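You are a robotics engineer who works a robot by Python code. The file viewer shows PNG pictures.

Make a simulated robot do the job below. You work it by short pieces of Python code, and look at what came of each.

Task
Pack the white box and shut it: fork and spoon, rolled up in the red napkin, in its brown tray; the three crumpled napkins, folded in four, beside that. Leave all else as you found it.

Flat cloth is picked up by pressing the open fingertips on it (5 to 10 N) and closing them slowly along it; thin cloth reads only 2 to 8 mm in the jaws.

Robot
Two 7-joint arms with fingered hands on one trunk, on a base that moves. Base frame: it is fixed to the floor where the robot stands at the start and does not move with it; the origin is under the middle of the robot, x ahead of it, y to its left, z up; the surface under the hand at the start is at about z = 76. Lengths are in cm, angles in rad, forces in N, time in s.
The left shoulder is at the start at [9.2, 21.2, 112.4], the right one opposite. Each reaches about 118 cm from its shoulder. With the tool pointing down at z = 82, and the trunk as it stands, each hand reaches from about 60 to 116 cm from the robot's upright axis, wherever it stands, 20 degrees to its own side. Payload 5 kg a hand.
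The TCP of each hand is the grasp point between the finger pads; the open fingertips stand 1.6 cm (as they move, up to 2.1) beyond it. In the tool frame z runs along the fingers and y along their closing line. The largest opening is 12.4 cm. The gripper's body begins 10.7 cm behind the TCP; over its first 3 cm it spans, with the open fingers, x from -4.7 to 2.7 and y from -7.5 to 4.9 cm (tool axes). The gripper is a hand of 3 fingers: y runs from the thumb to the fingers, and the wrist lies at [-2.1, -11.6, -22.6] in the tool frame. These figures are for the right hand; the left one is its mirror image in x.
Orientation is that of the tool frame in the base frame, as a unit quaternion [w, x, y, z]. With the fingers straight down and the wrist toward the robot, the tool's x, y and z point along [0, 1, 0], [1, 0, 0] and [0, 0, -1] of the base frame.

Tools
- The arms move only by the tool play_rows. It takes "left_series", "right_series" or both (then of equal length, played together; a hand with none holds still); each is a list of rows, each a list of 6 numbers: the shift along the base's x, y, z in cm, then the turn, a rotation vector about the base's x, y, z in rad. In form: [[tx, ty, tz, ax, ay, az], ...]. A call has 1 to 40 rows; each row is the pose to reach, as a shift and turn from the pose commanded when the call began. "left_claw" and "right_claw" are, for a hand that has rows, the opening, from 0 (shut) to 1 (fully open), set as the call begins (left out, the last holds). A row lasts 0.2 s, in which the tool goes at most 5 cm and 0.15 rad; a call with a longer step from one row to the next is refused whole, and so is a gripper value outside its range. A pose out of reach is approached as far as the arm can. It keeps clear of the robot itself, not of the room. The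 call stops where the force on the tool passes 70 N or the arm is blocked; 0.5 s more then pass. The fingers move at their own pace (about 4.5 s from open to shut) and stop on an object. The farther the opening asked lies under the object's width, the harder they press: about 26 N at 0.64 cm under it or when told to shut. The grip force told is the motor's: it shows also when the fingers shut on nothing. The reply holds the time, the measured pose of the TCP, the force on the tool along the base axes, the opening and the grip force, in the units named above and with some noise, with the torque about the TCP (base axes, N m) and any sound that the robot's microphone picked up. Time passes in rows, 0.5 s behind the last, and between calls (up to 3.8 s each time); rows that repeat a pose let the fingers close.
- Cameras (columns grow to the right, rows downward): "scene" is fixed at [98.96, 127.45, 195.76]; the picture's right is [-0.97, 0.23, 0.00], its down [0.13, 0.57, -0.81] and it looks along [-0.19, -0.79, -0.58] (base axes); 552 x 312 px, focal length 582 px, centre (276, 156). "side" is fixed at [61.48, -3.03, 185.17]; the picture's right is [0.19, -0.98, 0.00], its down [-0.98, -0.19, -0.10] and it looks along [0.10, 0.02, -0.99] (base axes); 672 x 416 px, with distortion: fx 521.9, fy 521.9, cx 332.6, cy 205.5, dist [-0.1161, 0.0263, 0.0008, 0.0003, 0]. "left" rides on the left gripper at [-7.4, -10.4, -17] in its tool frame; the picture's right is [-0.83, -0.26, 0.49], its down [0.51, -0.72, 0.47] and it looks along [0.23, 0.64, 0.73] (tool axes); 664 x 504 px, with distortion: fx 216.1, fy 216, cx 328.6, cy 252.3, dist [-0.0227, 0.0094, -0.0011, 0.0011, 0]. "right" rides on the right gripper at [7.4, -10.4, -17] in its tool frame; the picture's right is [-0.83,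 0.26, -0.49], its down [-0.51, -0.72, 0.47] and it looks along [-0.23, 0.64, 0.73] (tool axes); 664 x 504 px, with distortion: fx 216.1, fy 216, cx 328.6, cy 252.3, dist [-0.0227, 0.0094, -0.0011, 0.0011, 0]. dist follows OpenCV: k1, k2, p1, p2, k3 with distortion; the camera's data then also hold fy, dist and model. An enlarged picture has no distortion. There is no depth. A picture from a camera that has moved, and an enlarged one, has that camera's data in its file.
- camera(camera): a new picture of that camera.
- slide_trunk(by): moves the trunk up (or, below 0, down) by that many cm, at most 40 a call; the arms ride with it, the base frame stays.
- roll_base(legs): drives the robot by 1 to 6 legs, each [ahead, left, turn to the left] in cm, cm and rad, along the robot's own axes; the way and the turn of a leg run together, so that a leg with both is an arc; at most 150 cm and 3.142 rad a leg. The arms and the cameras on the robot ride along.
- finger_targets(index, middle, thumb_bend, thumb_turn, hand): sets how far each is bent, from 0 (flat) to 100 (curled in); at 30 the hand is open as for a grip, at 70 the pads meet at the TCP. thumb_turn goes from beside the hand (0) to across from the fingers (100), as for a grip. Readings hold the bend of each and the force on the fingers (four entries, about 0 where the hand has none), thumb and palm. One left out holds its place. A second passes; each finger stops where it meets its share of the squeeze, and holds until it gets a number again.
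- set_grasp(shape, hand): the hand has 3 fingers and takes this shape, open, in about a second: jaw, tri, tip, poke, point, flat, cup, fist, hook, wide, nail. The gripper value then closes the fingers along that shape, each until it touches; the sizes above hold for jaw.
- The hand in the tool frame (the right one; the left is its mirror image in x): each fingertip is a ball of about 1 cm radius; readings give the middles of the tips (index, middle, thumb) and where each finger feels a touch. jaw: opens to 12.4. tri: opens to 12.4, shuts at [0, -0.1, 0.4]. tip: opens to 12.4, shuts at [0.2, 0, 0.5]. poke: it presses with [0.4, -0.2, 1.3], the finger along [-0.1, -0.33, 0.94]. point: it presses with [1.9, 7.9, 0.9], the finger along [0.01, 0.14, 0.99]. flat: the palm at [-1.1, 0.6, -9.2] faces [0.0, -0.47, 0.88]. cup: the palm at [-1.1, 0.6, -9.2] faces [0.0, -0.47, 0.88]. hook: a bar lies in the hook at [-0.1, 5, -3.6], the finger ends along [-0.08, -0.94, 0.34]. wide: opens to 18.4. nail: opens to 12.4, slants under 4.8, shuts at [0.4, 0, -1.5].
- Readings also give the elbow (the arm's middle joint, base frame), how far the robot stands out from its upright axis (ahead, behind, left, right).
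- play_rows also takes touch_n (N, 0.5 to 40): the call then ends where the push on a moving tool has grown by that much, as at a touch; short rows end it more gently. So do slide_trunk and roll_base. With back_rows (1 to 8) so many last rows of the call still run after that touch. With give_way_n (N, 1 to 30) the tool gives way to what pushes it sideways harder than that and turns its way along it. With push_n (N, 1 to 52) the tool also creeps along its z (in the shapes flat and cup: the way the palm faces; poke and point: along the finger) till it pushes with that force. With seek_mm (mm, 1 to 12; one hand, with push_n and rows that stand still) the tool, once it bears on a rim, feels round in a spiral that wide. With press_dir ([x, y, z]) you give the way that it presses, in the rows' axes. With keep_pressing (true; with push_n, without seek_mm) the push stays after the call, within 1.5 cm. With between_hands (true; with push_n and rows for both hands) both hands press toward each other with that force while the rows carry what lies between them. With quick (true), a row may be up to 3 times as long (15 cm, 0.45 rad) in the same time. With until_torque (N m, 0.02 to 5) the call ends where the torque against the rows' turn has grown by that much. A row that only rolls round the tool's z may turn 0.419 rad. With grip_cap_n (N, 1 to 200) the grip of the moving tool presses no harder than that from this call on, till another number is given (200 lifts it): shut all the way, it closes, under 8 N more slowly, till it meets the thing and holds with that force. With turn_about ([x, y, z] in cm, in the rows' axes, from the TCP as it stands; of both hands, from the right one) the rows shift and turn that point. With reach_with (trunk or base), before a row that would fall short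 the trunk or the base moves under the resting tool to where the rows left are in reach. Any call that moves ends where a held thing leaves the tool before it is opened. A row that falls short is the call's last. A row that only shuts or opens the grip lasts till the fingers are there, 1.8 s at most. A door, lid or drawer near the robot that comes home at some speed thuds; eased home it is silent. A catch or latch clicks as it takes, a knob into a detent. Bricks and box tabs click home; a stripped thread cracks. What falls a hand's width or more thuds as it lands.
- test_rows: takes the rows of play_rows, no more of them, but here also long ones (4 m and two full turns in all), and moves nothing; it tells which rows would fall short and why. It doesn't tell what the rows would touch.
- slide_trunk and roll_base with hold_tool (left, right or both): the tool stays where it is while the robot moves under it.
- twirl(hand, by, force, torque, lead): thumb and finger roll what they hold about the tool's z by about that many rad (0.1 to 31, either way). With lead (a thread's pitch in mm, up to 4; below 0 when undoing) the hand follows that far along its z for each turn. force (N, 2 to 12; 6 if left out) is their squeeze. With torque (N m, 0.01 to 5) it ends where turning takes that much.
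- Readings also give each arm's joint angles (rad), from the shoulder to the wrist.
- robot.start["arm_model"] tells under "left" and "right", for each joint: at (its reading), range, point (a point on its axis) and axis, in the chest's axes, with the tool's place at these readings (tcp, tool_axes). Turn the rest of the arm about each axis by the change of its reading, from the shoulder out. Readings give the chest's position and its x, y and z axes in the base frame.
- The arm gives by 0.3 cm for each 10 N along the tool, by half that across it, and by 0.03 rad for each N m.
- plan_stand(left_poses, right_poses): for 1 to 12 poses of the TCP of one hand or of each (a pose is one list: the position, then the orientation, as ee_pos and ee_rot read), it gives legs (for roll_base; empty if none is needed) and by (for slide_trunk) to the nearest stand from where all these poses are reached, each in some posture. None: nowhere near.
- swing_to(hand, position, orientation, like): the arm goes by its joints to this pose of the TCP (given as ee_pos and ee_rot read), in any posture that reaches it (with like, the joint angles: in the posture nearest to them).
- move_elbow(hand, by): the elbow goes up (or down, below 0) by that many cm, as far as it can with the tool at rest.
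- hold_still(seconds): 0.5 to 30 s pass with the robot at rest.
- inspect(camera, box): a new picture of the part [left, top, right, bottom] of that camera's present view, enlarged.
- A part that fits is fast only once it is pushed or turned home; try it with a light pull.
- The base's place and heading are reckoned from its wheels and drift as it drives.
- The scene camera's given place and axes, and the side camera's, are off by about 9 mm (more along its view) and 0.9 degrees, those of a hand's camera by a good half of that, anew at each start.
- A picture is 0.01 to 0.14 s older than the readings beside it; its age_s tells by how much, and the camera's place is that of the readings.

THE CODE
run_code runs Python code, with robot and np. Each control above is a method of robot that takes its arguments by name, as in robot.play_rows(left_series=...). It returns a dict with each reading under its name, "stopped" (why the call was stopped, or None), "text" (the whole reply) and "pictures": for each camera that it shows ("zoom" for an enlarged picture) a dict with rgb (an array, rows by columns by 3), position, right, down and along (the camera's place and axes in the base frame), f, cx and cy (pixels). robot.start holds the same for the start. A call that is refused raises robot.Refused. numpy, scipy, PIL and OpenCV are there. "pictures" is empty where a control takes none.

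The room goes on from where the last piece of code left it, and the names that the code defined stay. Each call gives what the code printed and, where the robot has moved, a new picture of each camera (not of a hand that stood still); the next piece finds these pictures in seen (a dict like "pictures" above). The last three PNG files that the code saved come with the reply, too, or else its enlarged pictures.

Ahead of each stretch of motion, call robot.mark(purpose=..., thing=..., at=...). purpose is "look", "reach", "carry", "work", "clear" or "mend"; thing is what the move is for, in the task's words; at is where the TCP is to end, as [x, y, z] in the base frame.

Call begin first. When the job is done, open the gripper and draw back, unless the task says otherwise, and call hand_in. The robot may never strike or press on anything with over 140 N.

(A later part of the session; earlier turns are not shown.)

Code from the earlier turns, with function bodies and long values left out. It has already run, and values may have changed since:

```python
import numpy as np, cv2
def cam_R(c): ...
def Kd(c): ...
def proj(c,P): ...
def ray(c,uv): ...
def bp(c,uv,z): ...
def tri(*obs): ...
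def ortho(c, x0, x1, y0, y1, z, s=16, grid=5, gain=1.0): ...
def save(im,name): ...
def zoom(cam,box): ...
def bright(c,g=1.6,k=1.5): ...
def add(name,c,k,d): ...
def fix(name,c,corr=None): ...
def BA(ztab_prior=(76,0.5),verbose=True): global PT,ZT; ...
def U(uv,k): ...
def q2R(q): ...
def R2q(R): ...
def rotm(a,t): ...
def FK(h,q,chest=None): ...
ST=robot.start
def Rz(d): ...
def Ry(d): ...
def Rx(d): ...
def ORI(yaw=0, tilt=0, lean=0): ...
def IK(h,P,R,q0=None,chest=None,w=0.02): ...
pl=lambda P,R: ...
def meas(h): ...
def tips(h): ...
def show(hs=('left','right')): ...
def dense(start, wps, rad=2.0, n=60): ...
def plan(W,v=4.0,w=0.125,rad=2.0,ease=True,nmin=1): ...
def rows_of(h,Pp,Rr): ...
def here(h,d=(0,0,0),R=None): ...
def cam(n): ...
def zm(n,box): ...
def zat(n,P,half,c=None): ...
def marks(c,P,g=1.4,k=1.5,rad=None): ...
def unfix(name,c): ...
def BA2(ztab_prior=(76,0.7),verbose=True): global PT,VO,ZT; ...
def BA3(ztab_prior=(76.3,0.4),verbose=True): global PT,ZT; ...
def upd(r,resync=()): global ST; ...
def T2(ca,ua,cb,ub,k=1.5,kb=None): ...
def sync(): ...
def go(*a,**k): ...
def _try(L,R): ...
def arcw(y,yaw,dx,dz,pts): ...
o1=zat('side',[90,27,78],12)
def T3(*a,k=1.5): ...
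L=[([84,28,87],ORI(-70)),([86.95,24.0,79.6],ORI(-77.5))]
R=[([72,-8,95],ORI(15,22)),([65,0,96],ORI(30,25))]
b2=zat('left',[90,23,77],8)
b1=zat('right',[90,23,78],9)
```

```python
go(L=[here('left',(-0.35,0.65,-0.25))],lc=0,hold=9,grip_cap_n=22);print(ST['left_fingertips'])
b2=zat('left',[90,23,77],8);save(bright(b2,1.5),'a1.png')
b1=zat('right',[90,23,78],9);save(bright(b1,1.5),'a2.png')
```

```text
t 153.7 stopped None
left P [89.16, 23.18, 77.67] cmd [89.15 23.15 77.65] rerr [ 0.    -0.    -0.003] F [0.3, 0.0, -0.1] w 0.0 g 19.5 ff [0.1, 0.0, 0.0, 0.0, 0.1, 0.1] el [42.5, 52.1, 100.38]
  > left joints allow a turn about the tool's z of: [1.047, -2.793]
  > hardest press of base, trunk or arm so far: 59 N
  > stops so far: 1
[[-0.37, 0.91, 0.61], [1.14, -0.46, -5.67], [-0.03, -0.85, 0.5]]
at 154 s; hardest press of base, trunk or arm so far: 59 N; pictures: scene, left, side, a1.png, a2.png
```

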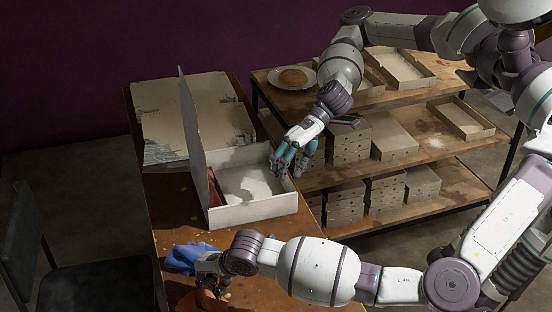

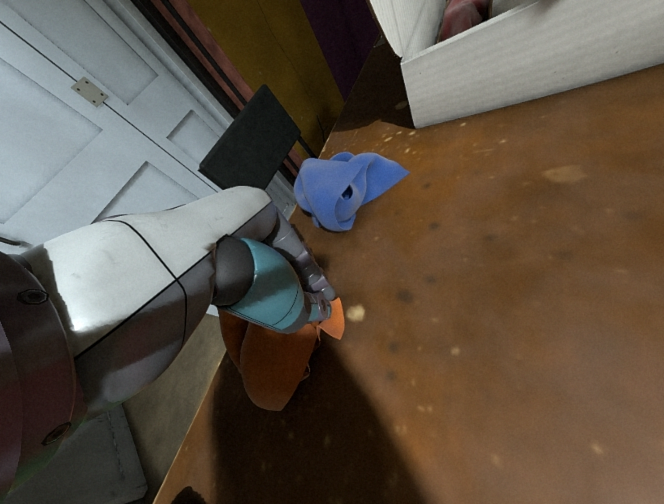

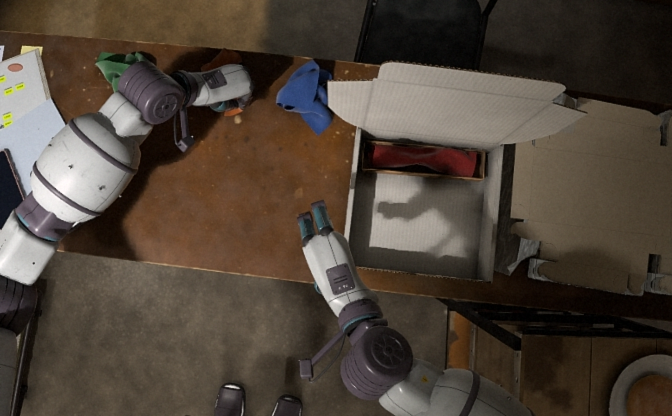

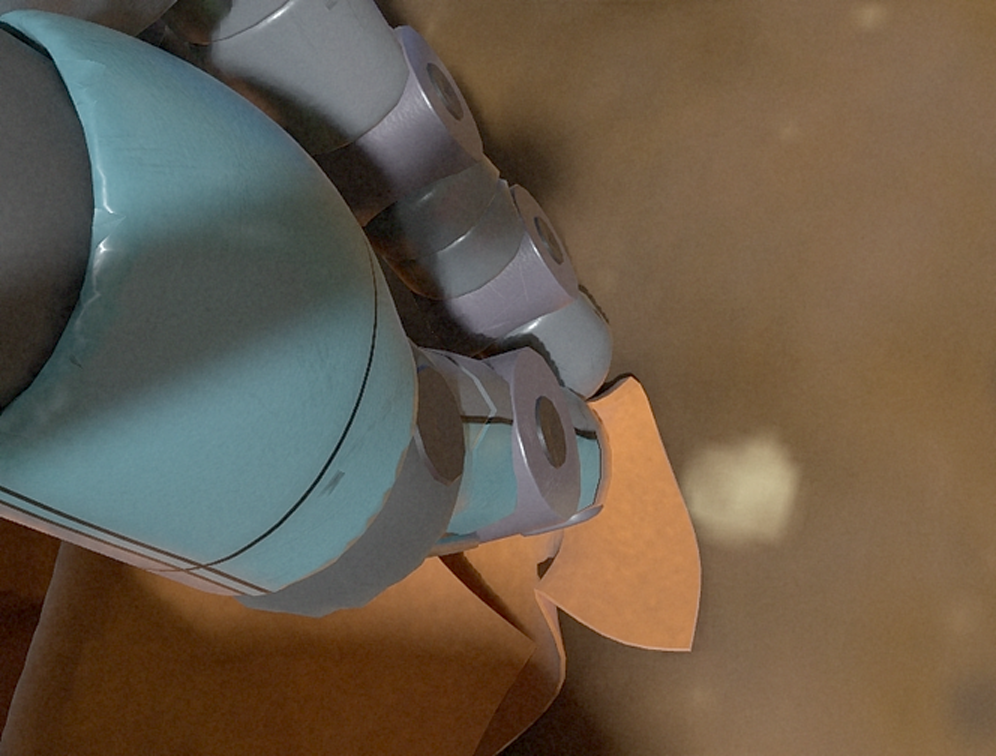

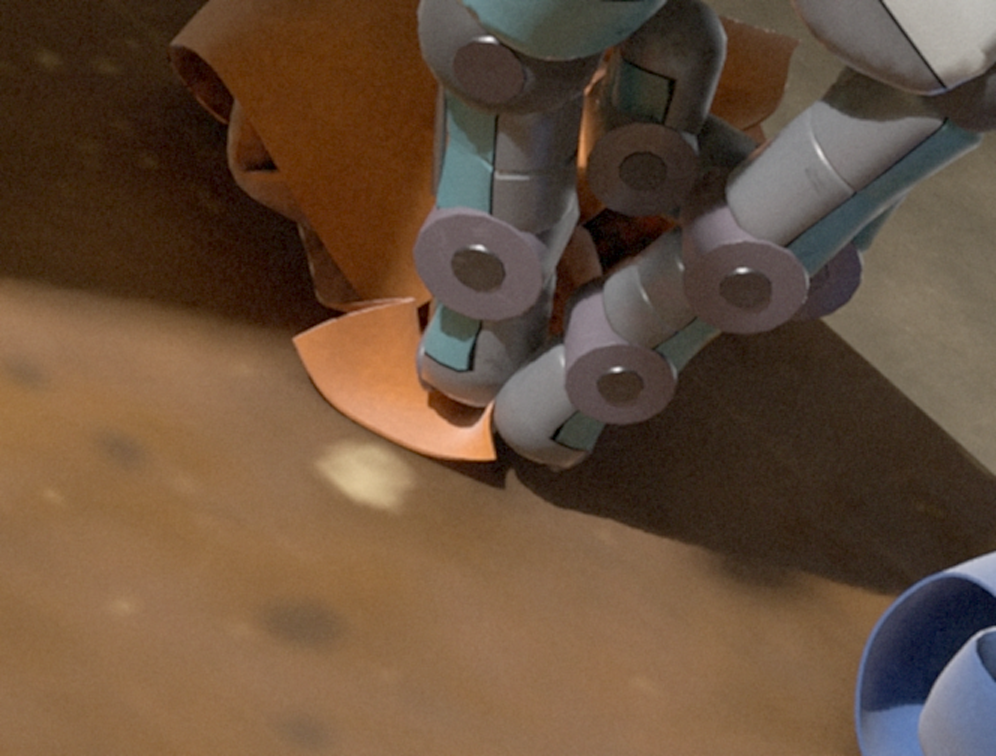

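```python
robot.mark(purpose='carry',thing='orange napkin, lifted to fall open',at=[72,30,110])
go(L=[([87,24,90],ORI(-48,5)),([80,27,105],ORI(-55,20)),([72,30,110],ORI(-60,30))],v=3,rad=5,hold=3)
def look3(P,half=20,g=1.4,cams=('right','scene','left')):
    out=[]
    for i,n in enumerate(cams):
        c=zat(n,P,half);out.append(c);save(bright(c,g,2 if n=='scene' else 1.5),'a%d.png'%(i+1))
    return out
b1,b2,b3=look3([72,29,95],25)
```

```text
t 157.8 stopped None
left P [71.92, 30.0, 110.01] cmd [ 72.  30. 110.] rerr [0.004 0.001 0.002] F [-0.1, -0.5, 0.1] w 0.0 g 22.0 ff [0.0, 0.0, 0.0, 0.0, 0.0, 0.1] el [28.67, 70.19, 105.3]
  > left joints allow a turn about the tool's z of: [2.793, -2.967]
  > hardest press of base, trunk or arm so far: 59 N
  > stops so far: 1
at 159 s; hardest press of base, trunk or arm so far: 59 N; pictures: scene, left, side, a1.png, a2.png, a3.png
```

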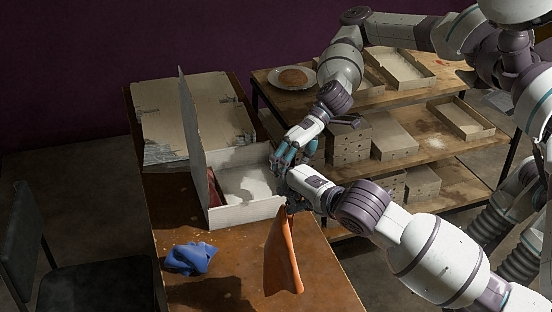

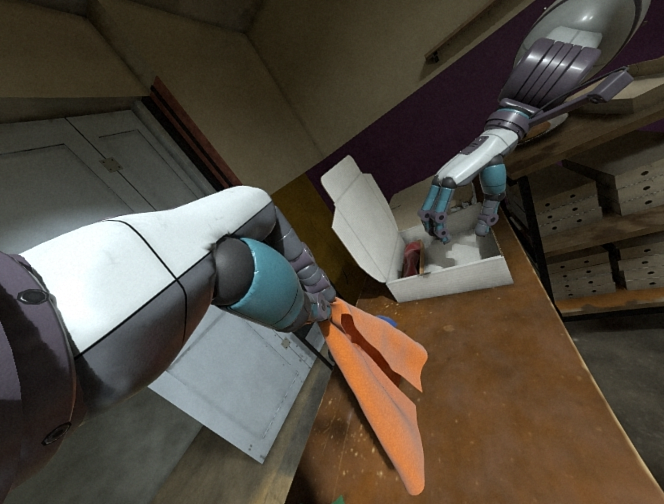

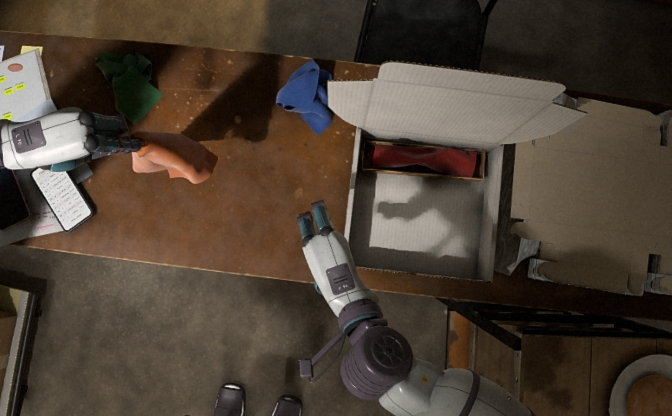

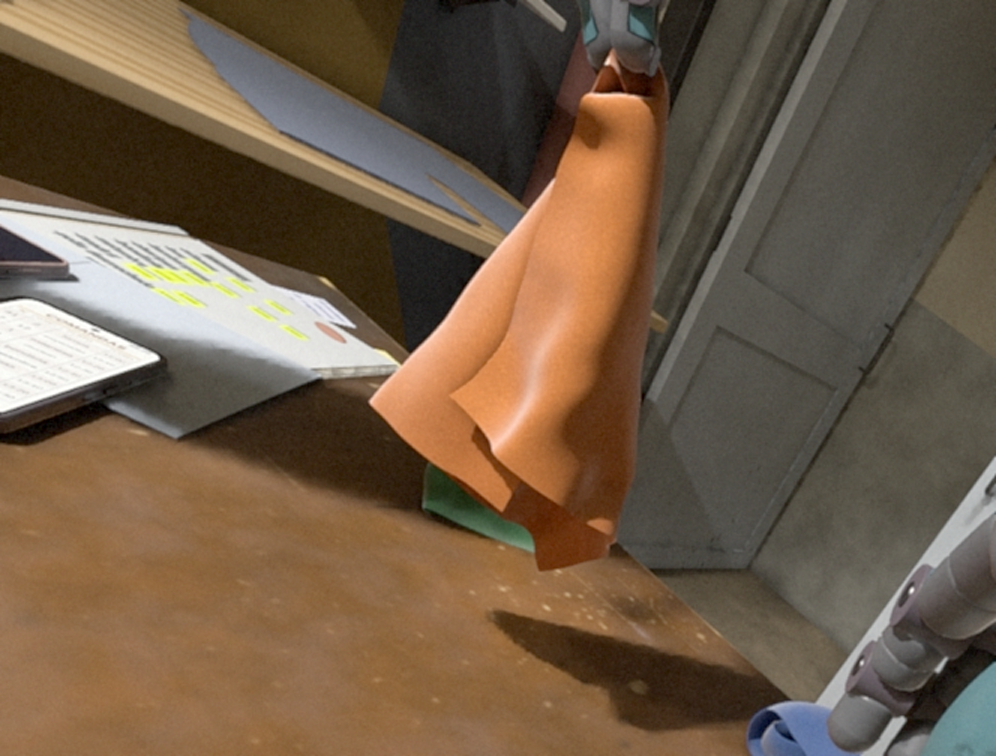

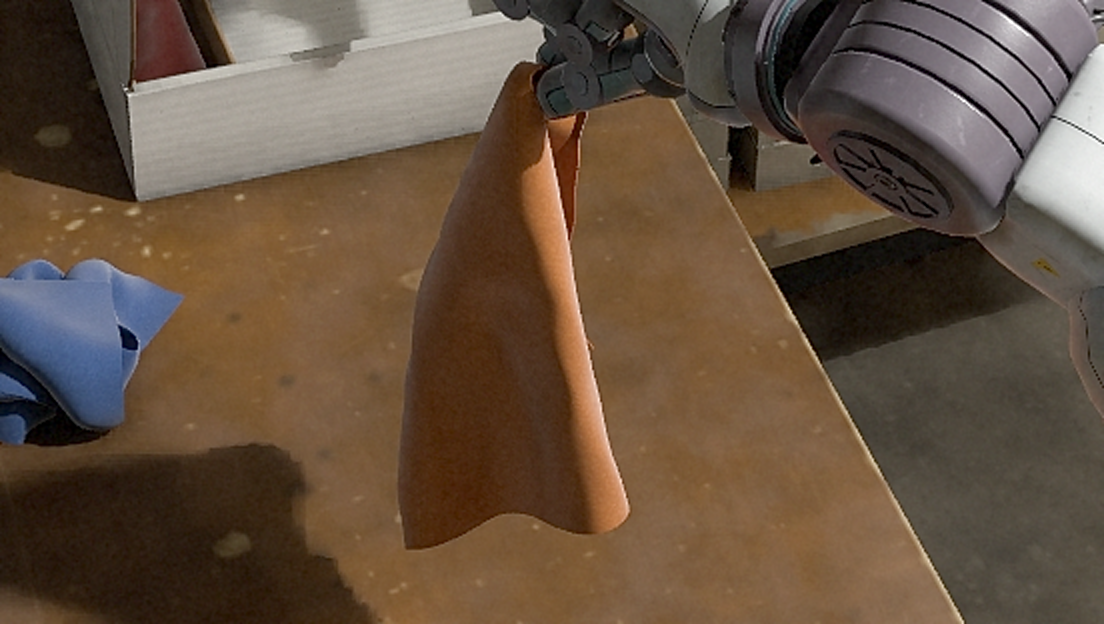

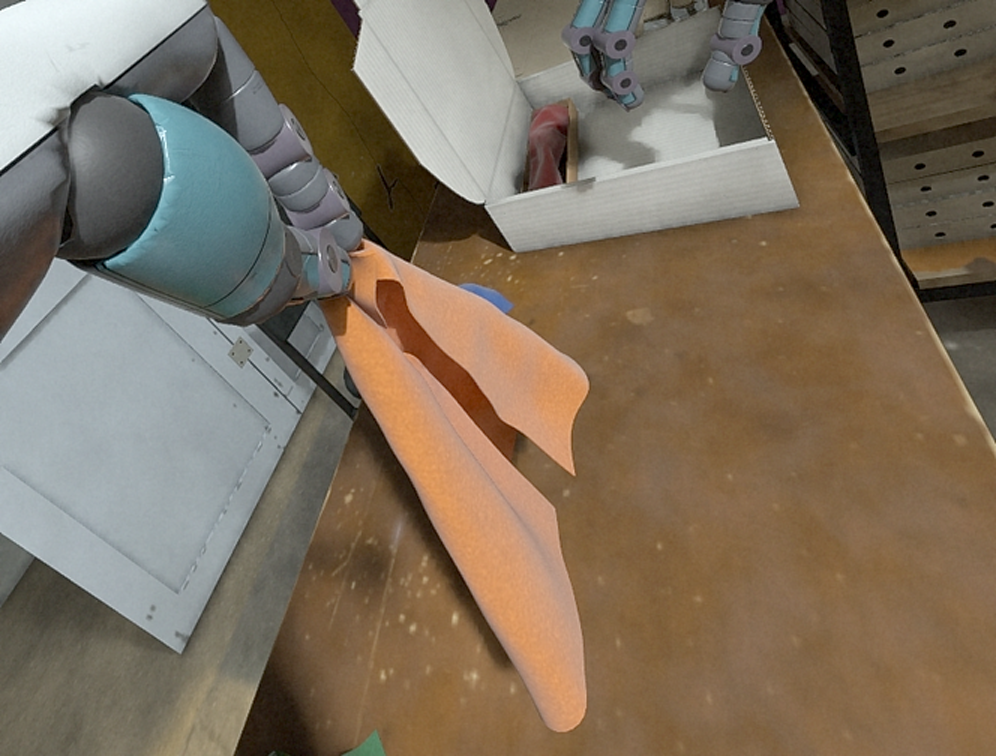

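```python
print('C1',T3((b1,(452,397)),(b3,(574,475))),tri((b1,U((452,397),1.5)),(b3,U((574,475),1.5)),(b2,U((592,348),2))))
print('C2',T3((b1,(515,492)),(b3,(555,509))))
print('low',tri((b1,U((540,570),1.5)),(b2,U((406,548),2))))
print('fold bottom',tri((b1,U((369,403),1.5)),(b2,U((629,515),2)),(b3,U((570,728),1.5))))
s1=zat('side',[72,28,98],14);save(bright(s1,1.4),'a1.png')
r1=zat('right',[70,26,93],12);save(bright(r1,1.3),'a2.png')
l1=zat('left',[70,27,100],12);save(bright(l1,1.3),'a3.png')
```

```text
C1 (array([69.41, 29.17, 93.24]), [array([-7.4,  0.6]), array([-6.3, -5.3])]) (array([69.86, 29.26, 92.92]), [array([-3.5,  5.2]), array([-10.7,  -2.6]), array([ 5.3, -2.3])])
C2 (array([73.23, 28.5 , 88.65]), [array([-17.3,   2.1]), array([-14.4, -13.7])])
low (array([79.63, 29.88, 82.51]), [array([-4.7, -0.4]), array([-4. , -2.4])])
fold bottom (array([70.36, 36.58, 88.89]), [array([-7.1, -3.5]), array([0.9, 5.3]), array([ -6.8, -18.5])])
at 162 s; hardest press of base, trunk or arm so far: 59 N; pictures: a1.png, a2.png, a3.png
```

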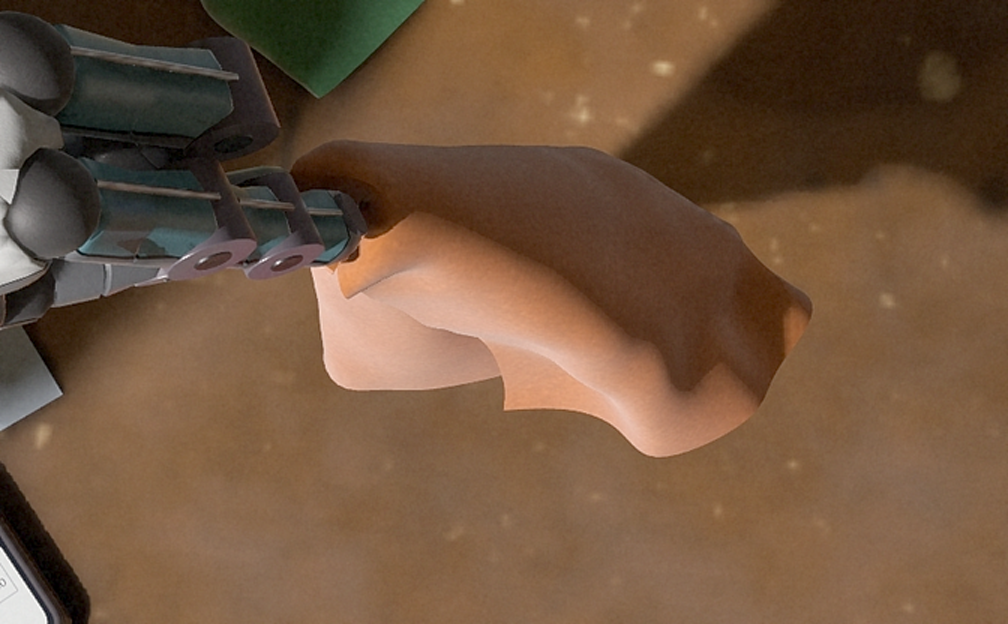

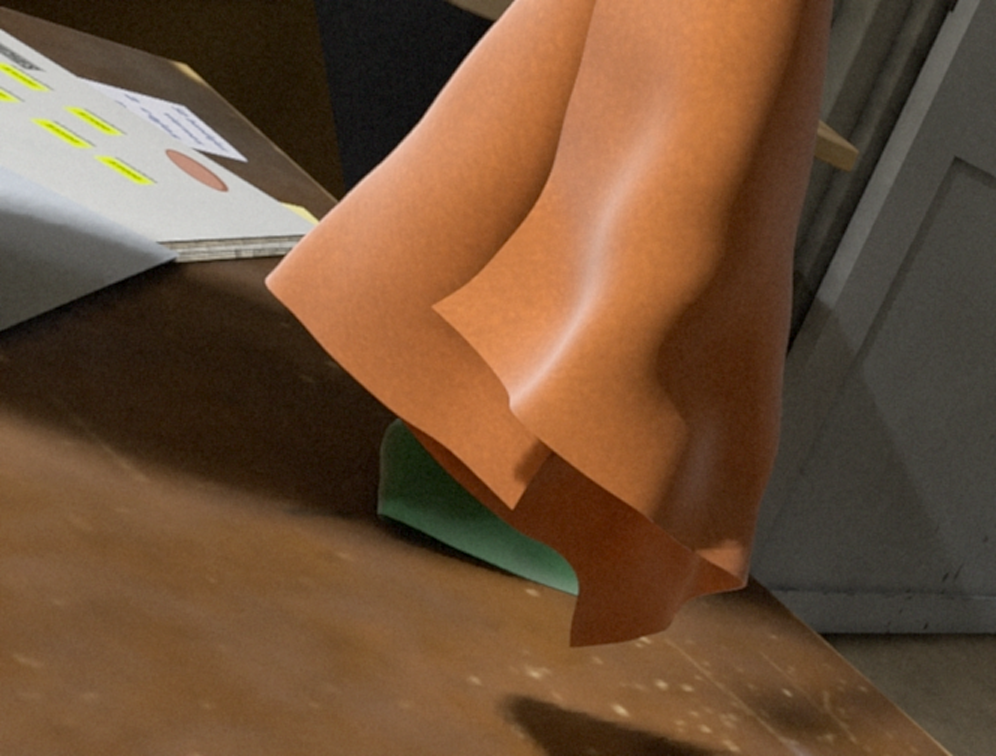

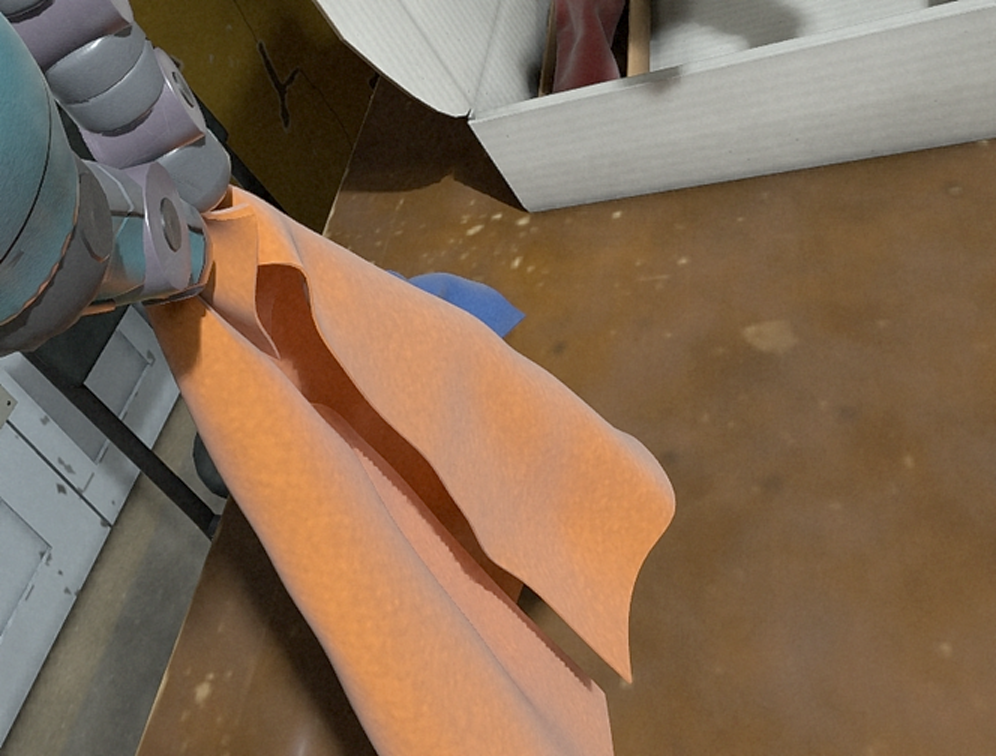

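```python
def SIDE(hand,heading,elev=0,roll=0):
    # tool z horizontal along heading, raised by elev; index side up
    z=np.array([1.,0,0]);x=np.array([0,0,1.]) if hand=='right' else np.array([0,0,-1.])
    R=np.array([x,np.cross(z,x),z]).T
    return Rz(heading)@Ry(-elev)@Rx(roll)@R
def chk(h,W):
    q=None
    for P,R in W:
        q,e,el=IK(h,np.array(P,float),R,q0=q);print(h,np.round(P,1),q.round(2),round(e,2),FK(h,q)[2][[3,5]].round(0).tolist())
L=[([73,30,111],ORI(0,20)),([74,30,112],ORI(55,12))]
R=[([62,8,97],SIDE('right',45,-35,20)),([64,19,96],SIDE('right',38,0))]
chk('left',L);chk('right',R+[([75.5,28,96],SIDE('right',38,0))]);go(L=L,R=R,test=True)
```

```text
left [ 73  30 111] [ 1.32  0.79 -0.67  2.21  0.5  -1.57  0.89] 0.0 [[36.0, 65.0, 105.0], [54.0, 32.0, 128.0]]
left [ 74  30 112] [ 2.21  0.65 -1.69  1.92  1.   -2.01  2.07] 0.0 [[46.0, 59.0, 133.0], [63.0, 18.0, 132.0]]
right [62  8 97] [ 0.8   0.45 -0.7   2.41 -0.06 -1.74  2.23] 0.0 [[25.0, -28.0, 86.0], [42.0, 4.0, 112.0]]
right [64 19 96] [ 0.74  0.4  -1.04  2.12 -0.96 -1.19  2.8 ] 0.0 [[22.0, -25.0, 83.0], [39.0, 14.0, 94.0]]
right [75.5 28.  96. ] [ 0.91  0.18 -1.03  1.79 -0.92 -1.12  2.82] 0.0 [[30.0, -15.0, 84.0], [51.0, 23.0, 94.0]]
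23 rows: every row is in reach
left fingertips at the last pose, as now bent (base frame): [[74.8, 30.1, 111.6], [72.1, 29.2, 118.8], [73.2, 29.6, 111.4]]
right fingertips at the last pose, as now bent (base frame): [[66.5, 16.6, 96.8], [66.6, 16.5, 94.5], [62.1, 22.1, 96.0]]
at 162 s; hardest press of base, trunk or arm so far: 59 N; pictures: scene, side
```

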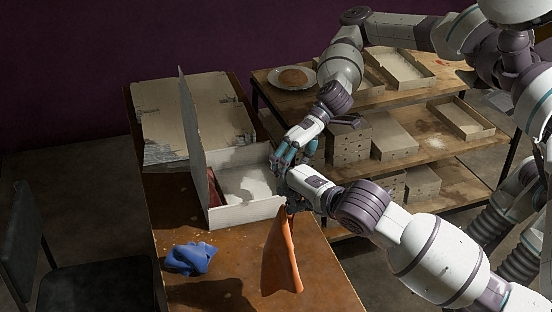

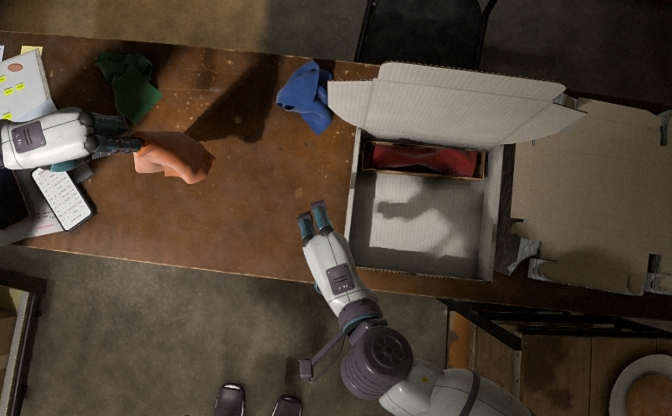

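```python
robot.mark(purpose='reach',thing="orange napkin's side corner",at=[75.5,28,96])
go(L=L,R=R,rc=4.5,v=3,hold=3)
b1=zat('right',[74,28,99],18);save(bright(b1,1.4),'a1.png')
b2=zat('scene',[73,27,97],24);save(bright(b2,1.5,2),'a2.png')
b3=zat('left',[74,28,99],14);save(bright(b3,1.4),'a3.png')
```

```text
t 167.4 stopped None
left P [74.03, 29.93, 111.96] cmd [ 74.  30. 112.] rerr [-0.005 -0.004 -0.   ] F [0.0, 0.4, -0.5] w 0.0 g 22.2 ff [0.0, 0.1, 0.1, 0.0, 0.1, 0.0] el [46.3, 59.19, 132.9]
right P [64.03, 18.99, 95.99] cmd [64. 19. 96.] rerr [-0.     0.001 -0.   ] F [0.4, 0.5, -0.4] w 4.61 g 0.1 ff [0.0, 0.0, 0.0, 0.0, 0.0, 0.0] el [22.29, -25.39, 83.5]
  > left joints allow a turn about the tool's z of: [4.887, -1.222]
  > right joints allow a turn about the tool's z of: [2.269, -4.712]
  > hardest press of base, trunk or arm so far: 59 N
  > stops so far: 1
at 169 s; hardest press of base, trunk or arm so far: 59 N; pictures: scene, right, left, side, a1.png, a2.png, a3.png
```

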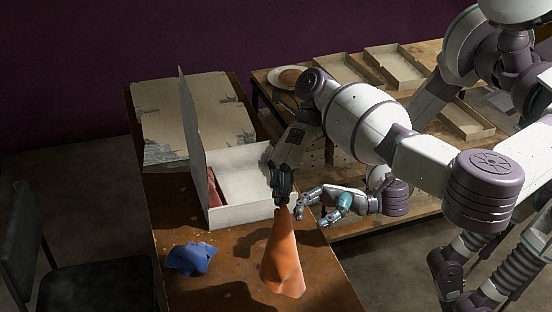

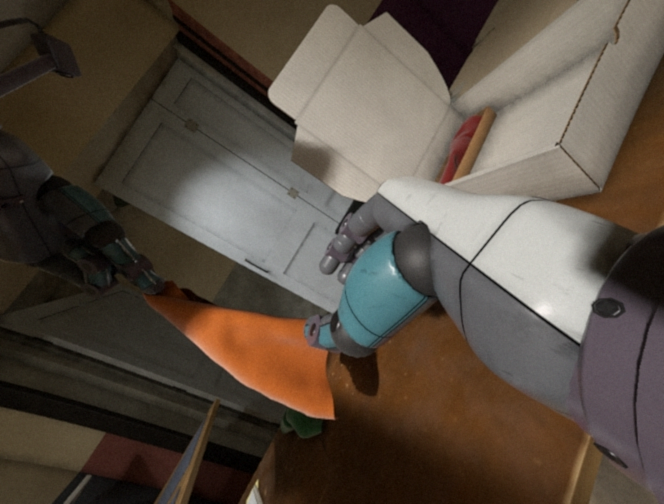

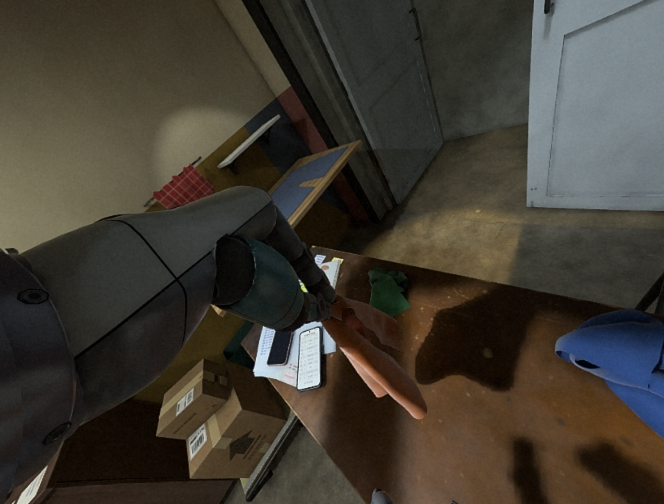

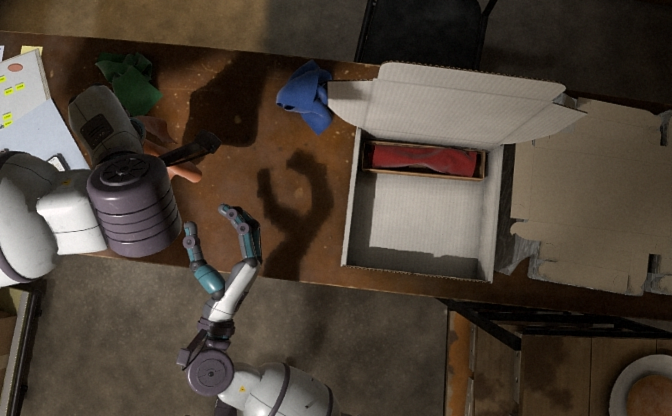

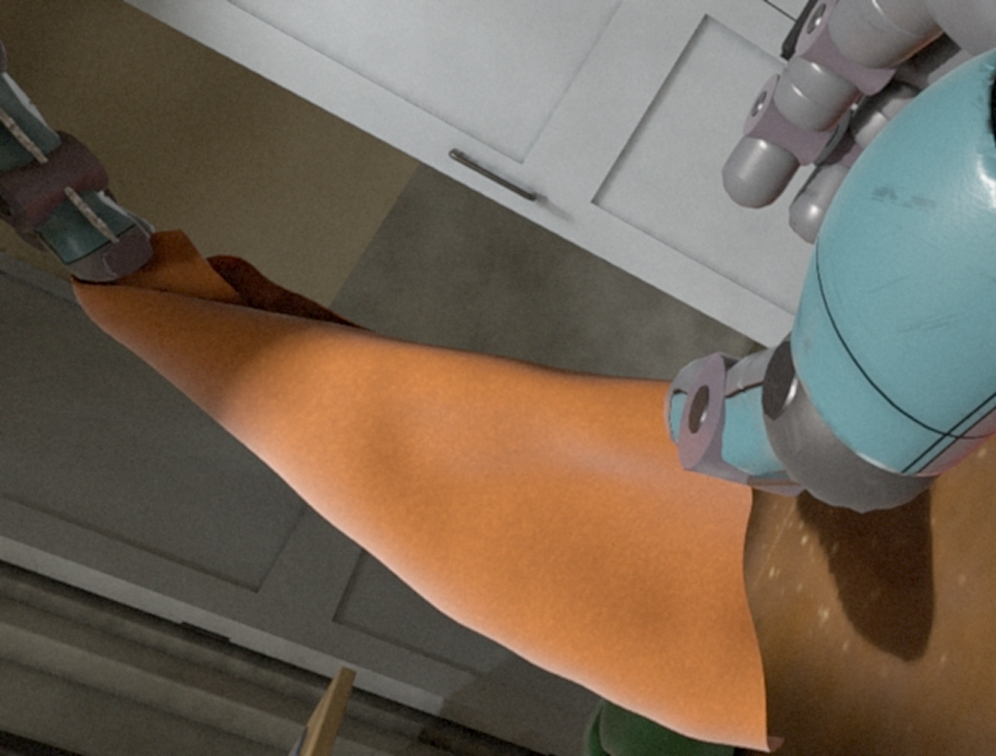

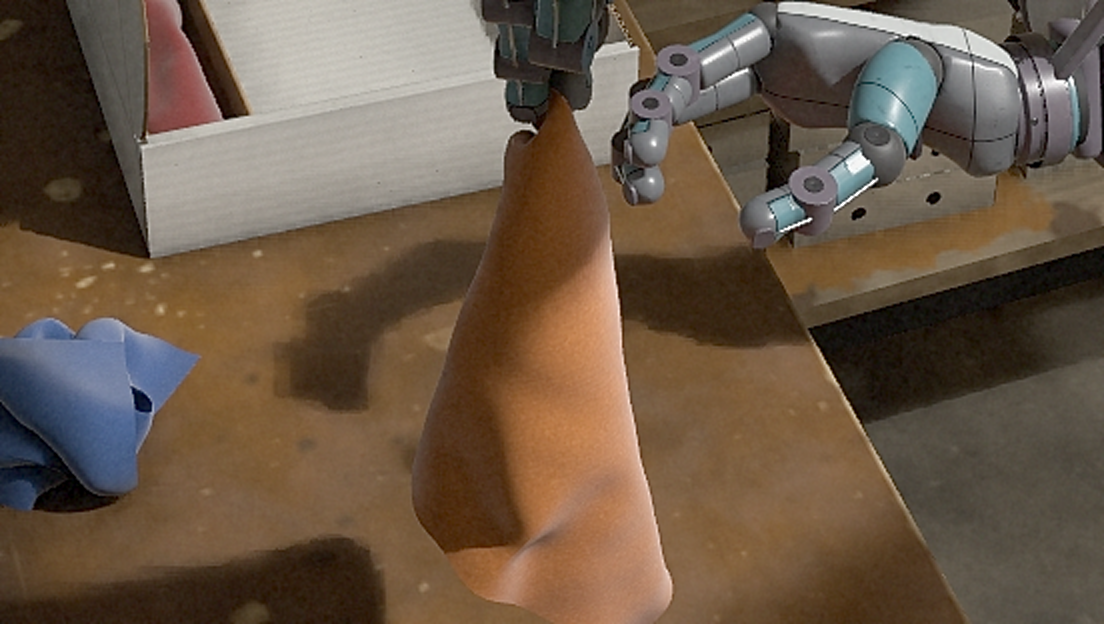

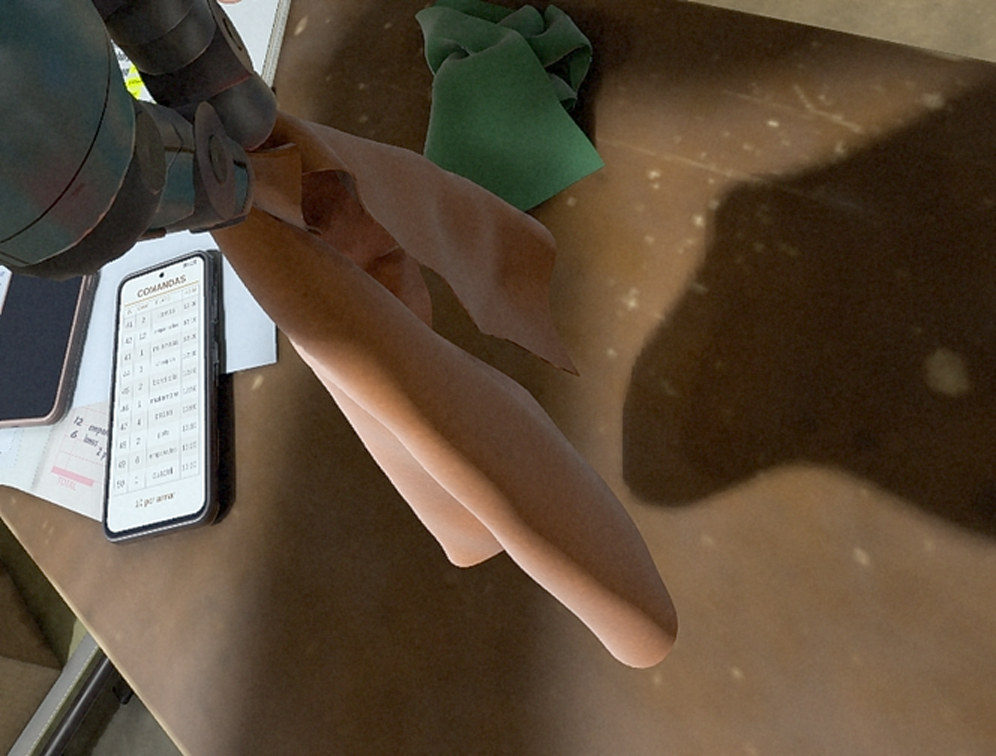

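```python
print(b3['position'].round(1))
for z in(93,95,97): print(z,bp(b3,U([(578,374),(480,333),(555,240),(660,660)],1.5),z).round(1).tolist())
save(ortho(b3,62,88,16,44,95,s=28,grid=2,gain=1.6),'a1.png')
s1=zat('side',[75,29,93],14);save(ortho(s1,62,88,16,44,93,s=28,grid=2,gain=1.6),'a2.png')
r1=zat('right',[74,27,92],12);save(bright(r1,1.6),'a3.png')
```

```text
[ 72.3  14.4 126.7]
93 [[76.0, 28.7, 93.0], [75.3, 32.4, 93.0], [79.6, 31.8, 93.0], [70.7, 23.1, 93.0]]
95 [[75.7, 27.9, 95.0], [75.1, 31.3, 95.0], [79.2, 30.7, 95.0], [70.8, 22.6, 95.0]]
97 [[75.5, 27.0, 97.0], [74.9, 30.2, 97.0], [78.7, 29.7, 97.0], [70.9, 22.1, 97.0]]
at 169 s; hardest press of base, trunk or arm so far: 59 N; pictures: a1.png, a2.png, a3.png
```

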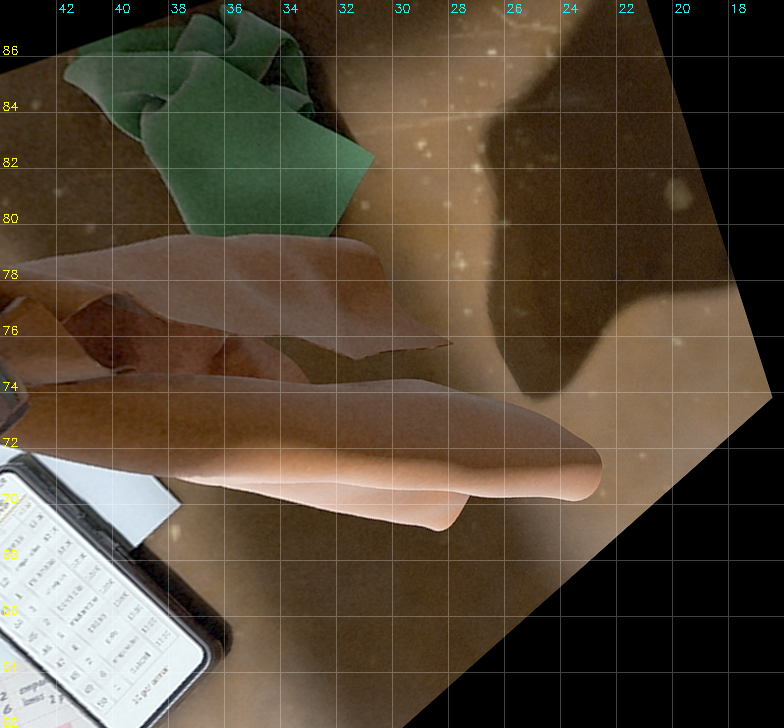

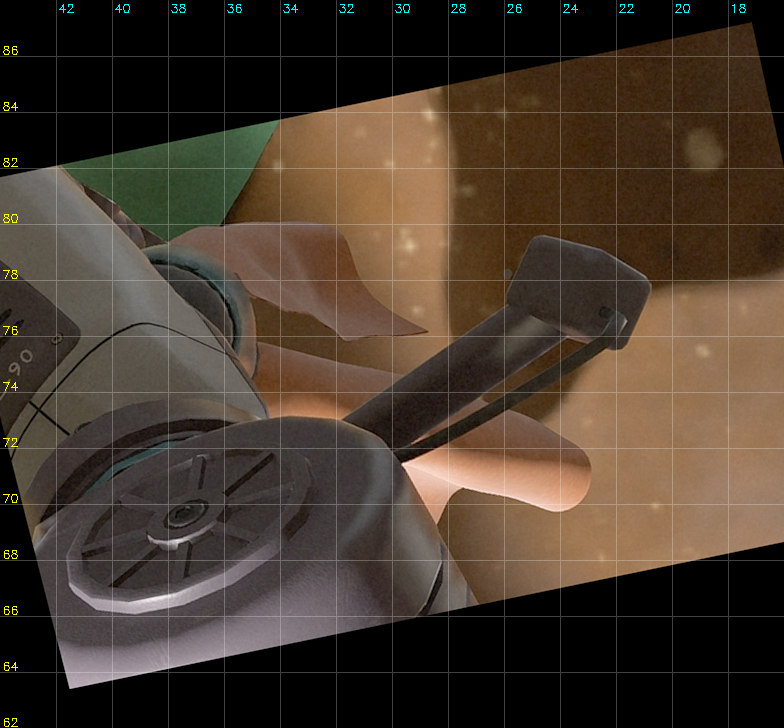

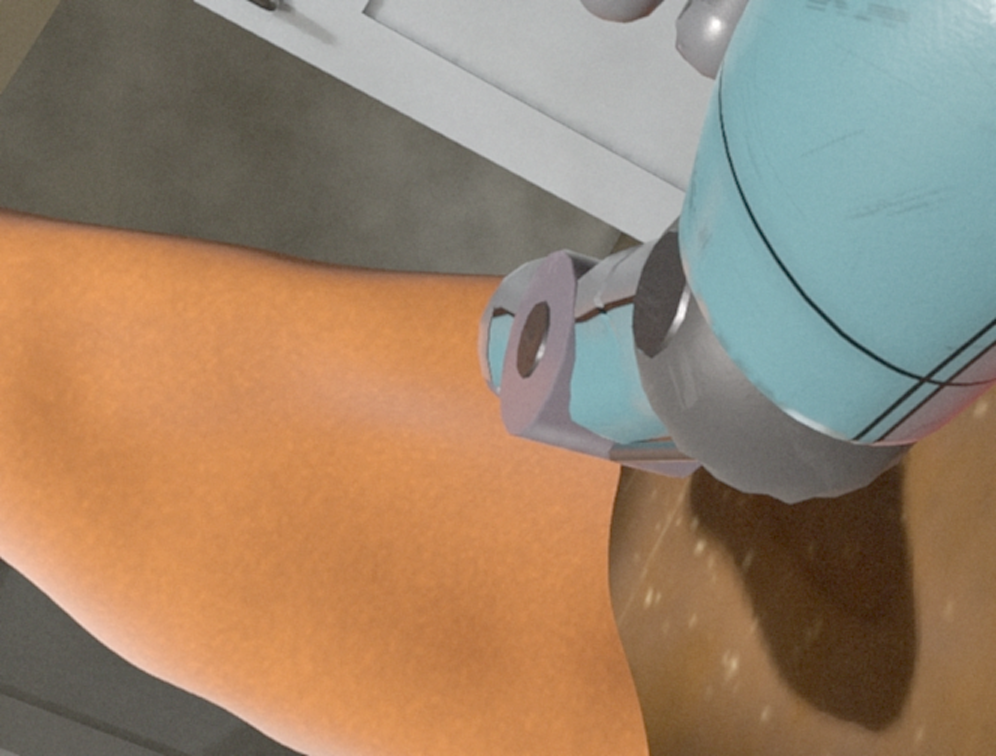

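```python
show()
```

```text
t 167.4 stopped None
left P [74.03, 29.93, 111.96] cmd [ 74.  30. 112.] rerr [-0.005 -0.004 -0.   ] F [0.0, 0.4, -0.5] w 0.0 g 22.2 ff [0.0, 0.1, 0.1, 0.0, 0.1, 0.0] el [46.3, 59.19, 132.9]
right P [64.03, 18.99, 95.99] cmd [64. 19. 96.] rerr [-0.     0.001 -0.   ] F [0.4, 0.5, -0.4] w 4.61 g 0.1 ff [0.0, 0.0, 0.0, 0.0, 0.0, 0.0] el [22.29, -25.39, 83.5]
  > left joints allow a turn about the tool's z of: [4.887, -1.222]
  > right joints allow a turn about the tool's z of: [2.269, -4.712]
  > hardest press of base, trunk or arm so far: 59 N
  > stops so far: 1
at 169 s; hardest press of base, trunk or arm so far: 59 N; pictures: none, as the robot has not moved
```

```python
cs=look3((75,30,98),22,cams=('right','scene','left'))
cside=zat('side',(75,30,98),22)
```

```text
at 169 s; hardest press of base, trunk or arm so far: 59 N; pictures: a1.png, a2.png, a3.png
```

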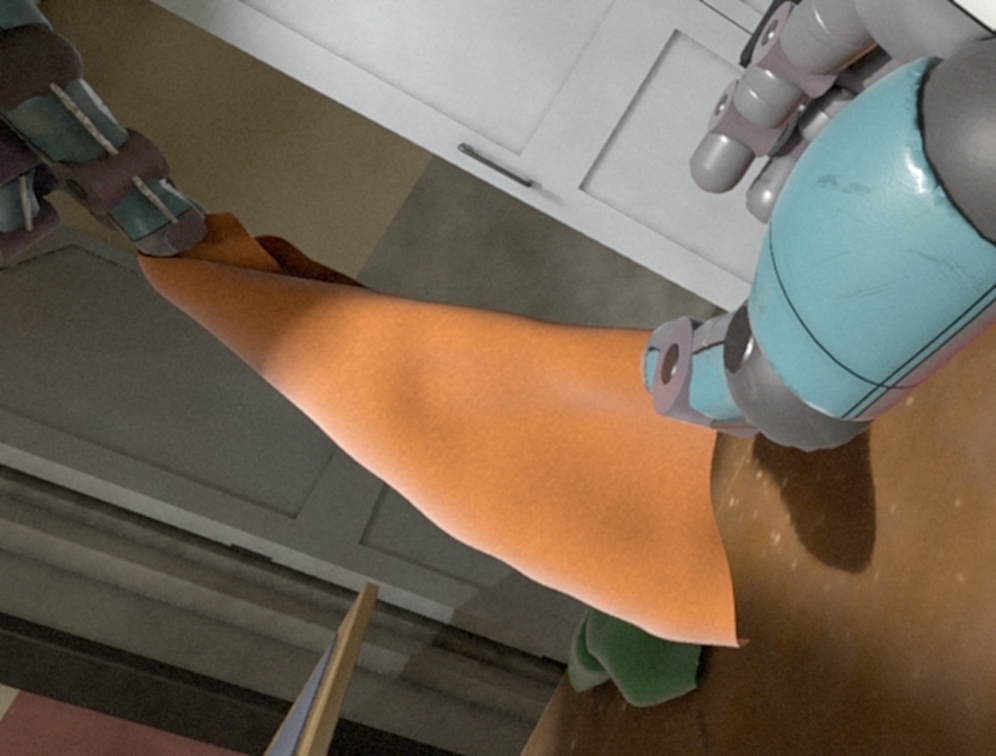

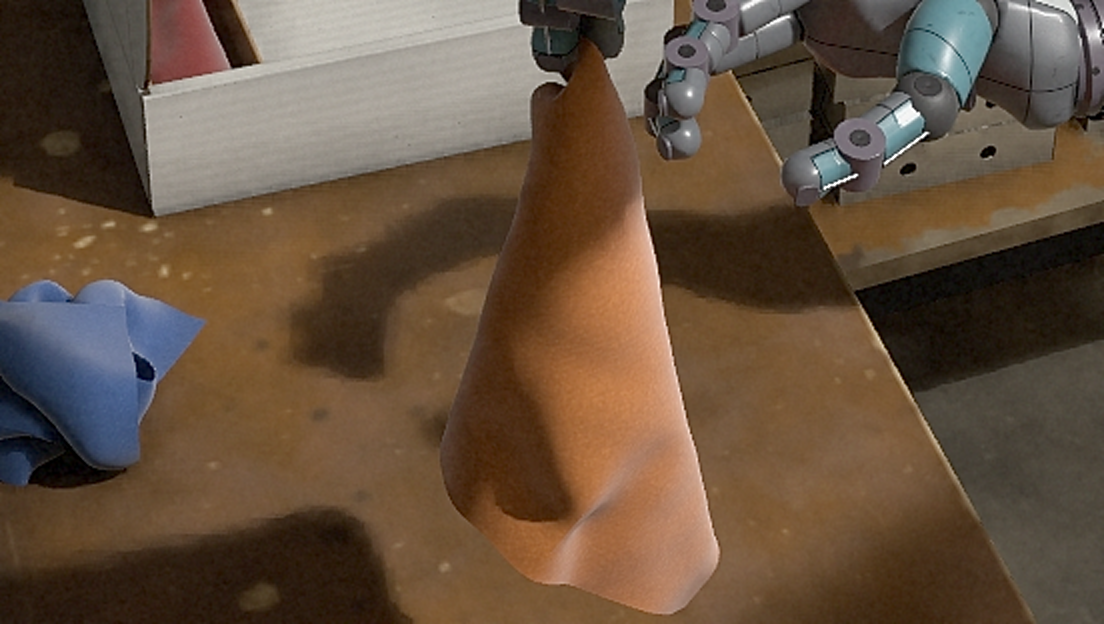

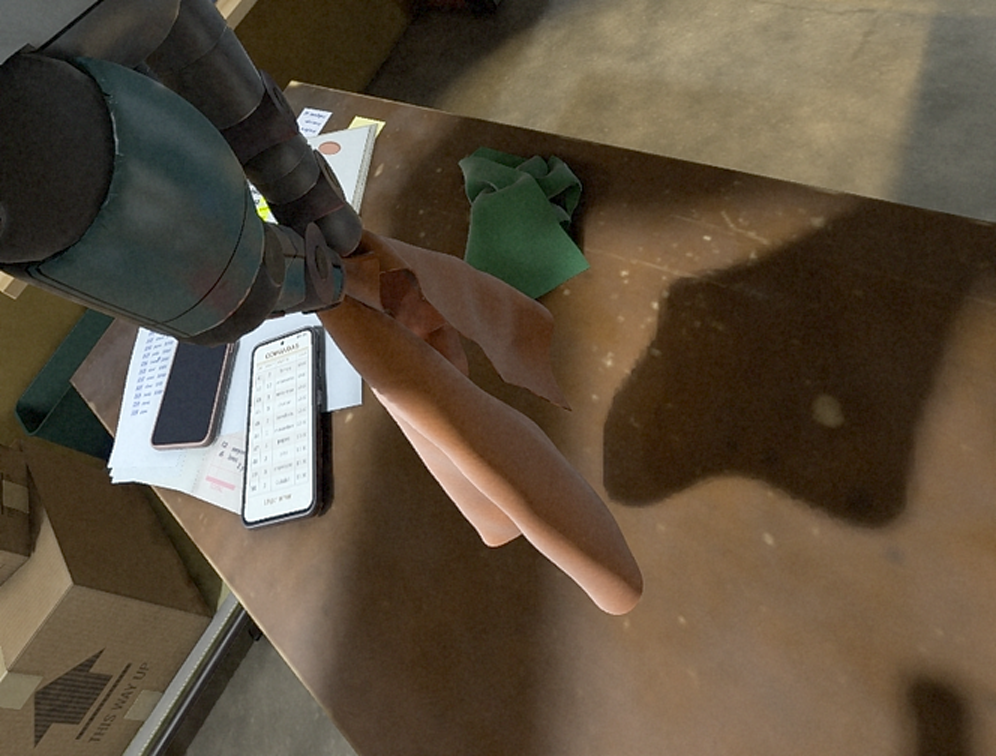

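```python
save(bright(cside,1.4,1.5),'b1.png')
c=cam('side');save(bright(c,1.3,1.8),'b2.png')
c=cam('scene');save(bright(c,1.3,2.2),'b3.png')
```

```text
at 169 s; hardest press of base, trunk or arm so far: 59 N; pictures: b1.png, b2.png, b3.png
```

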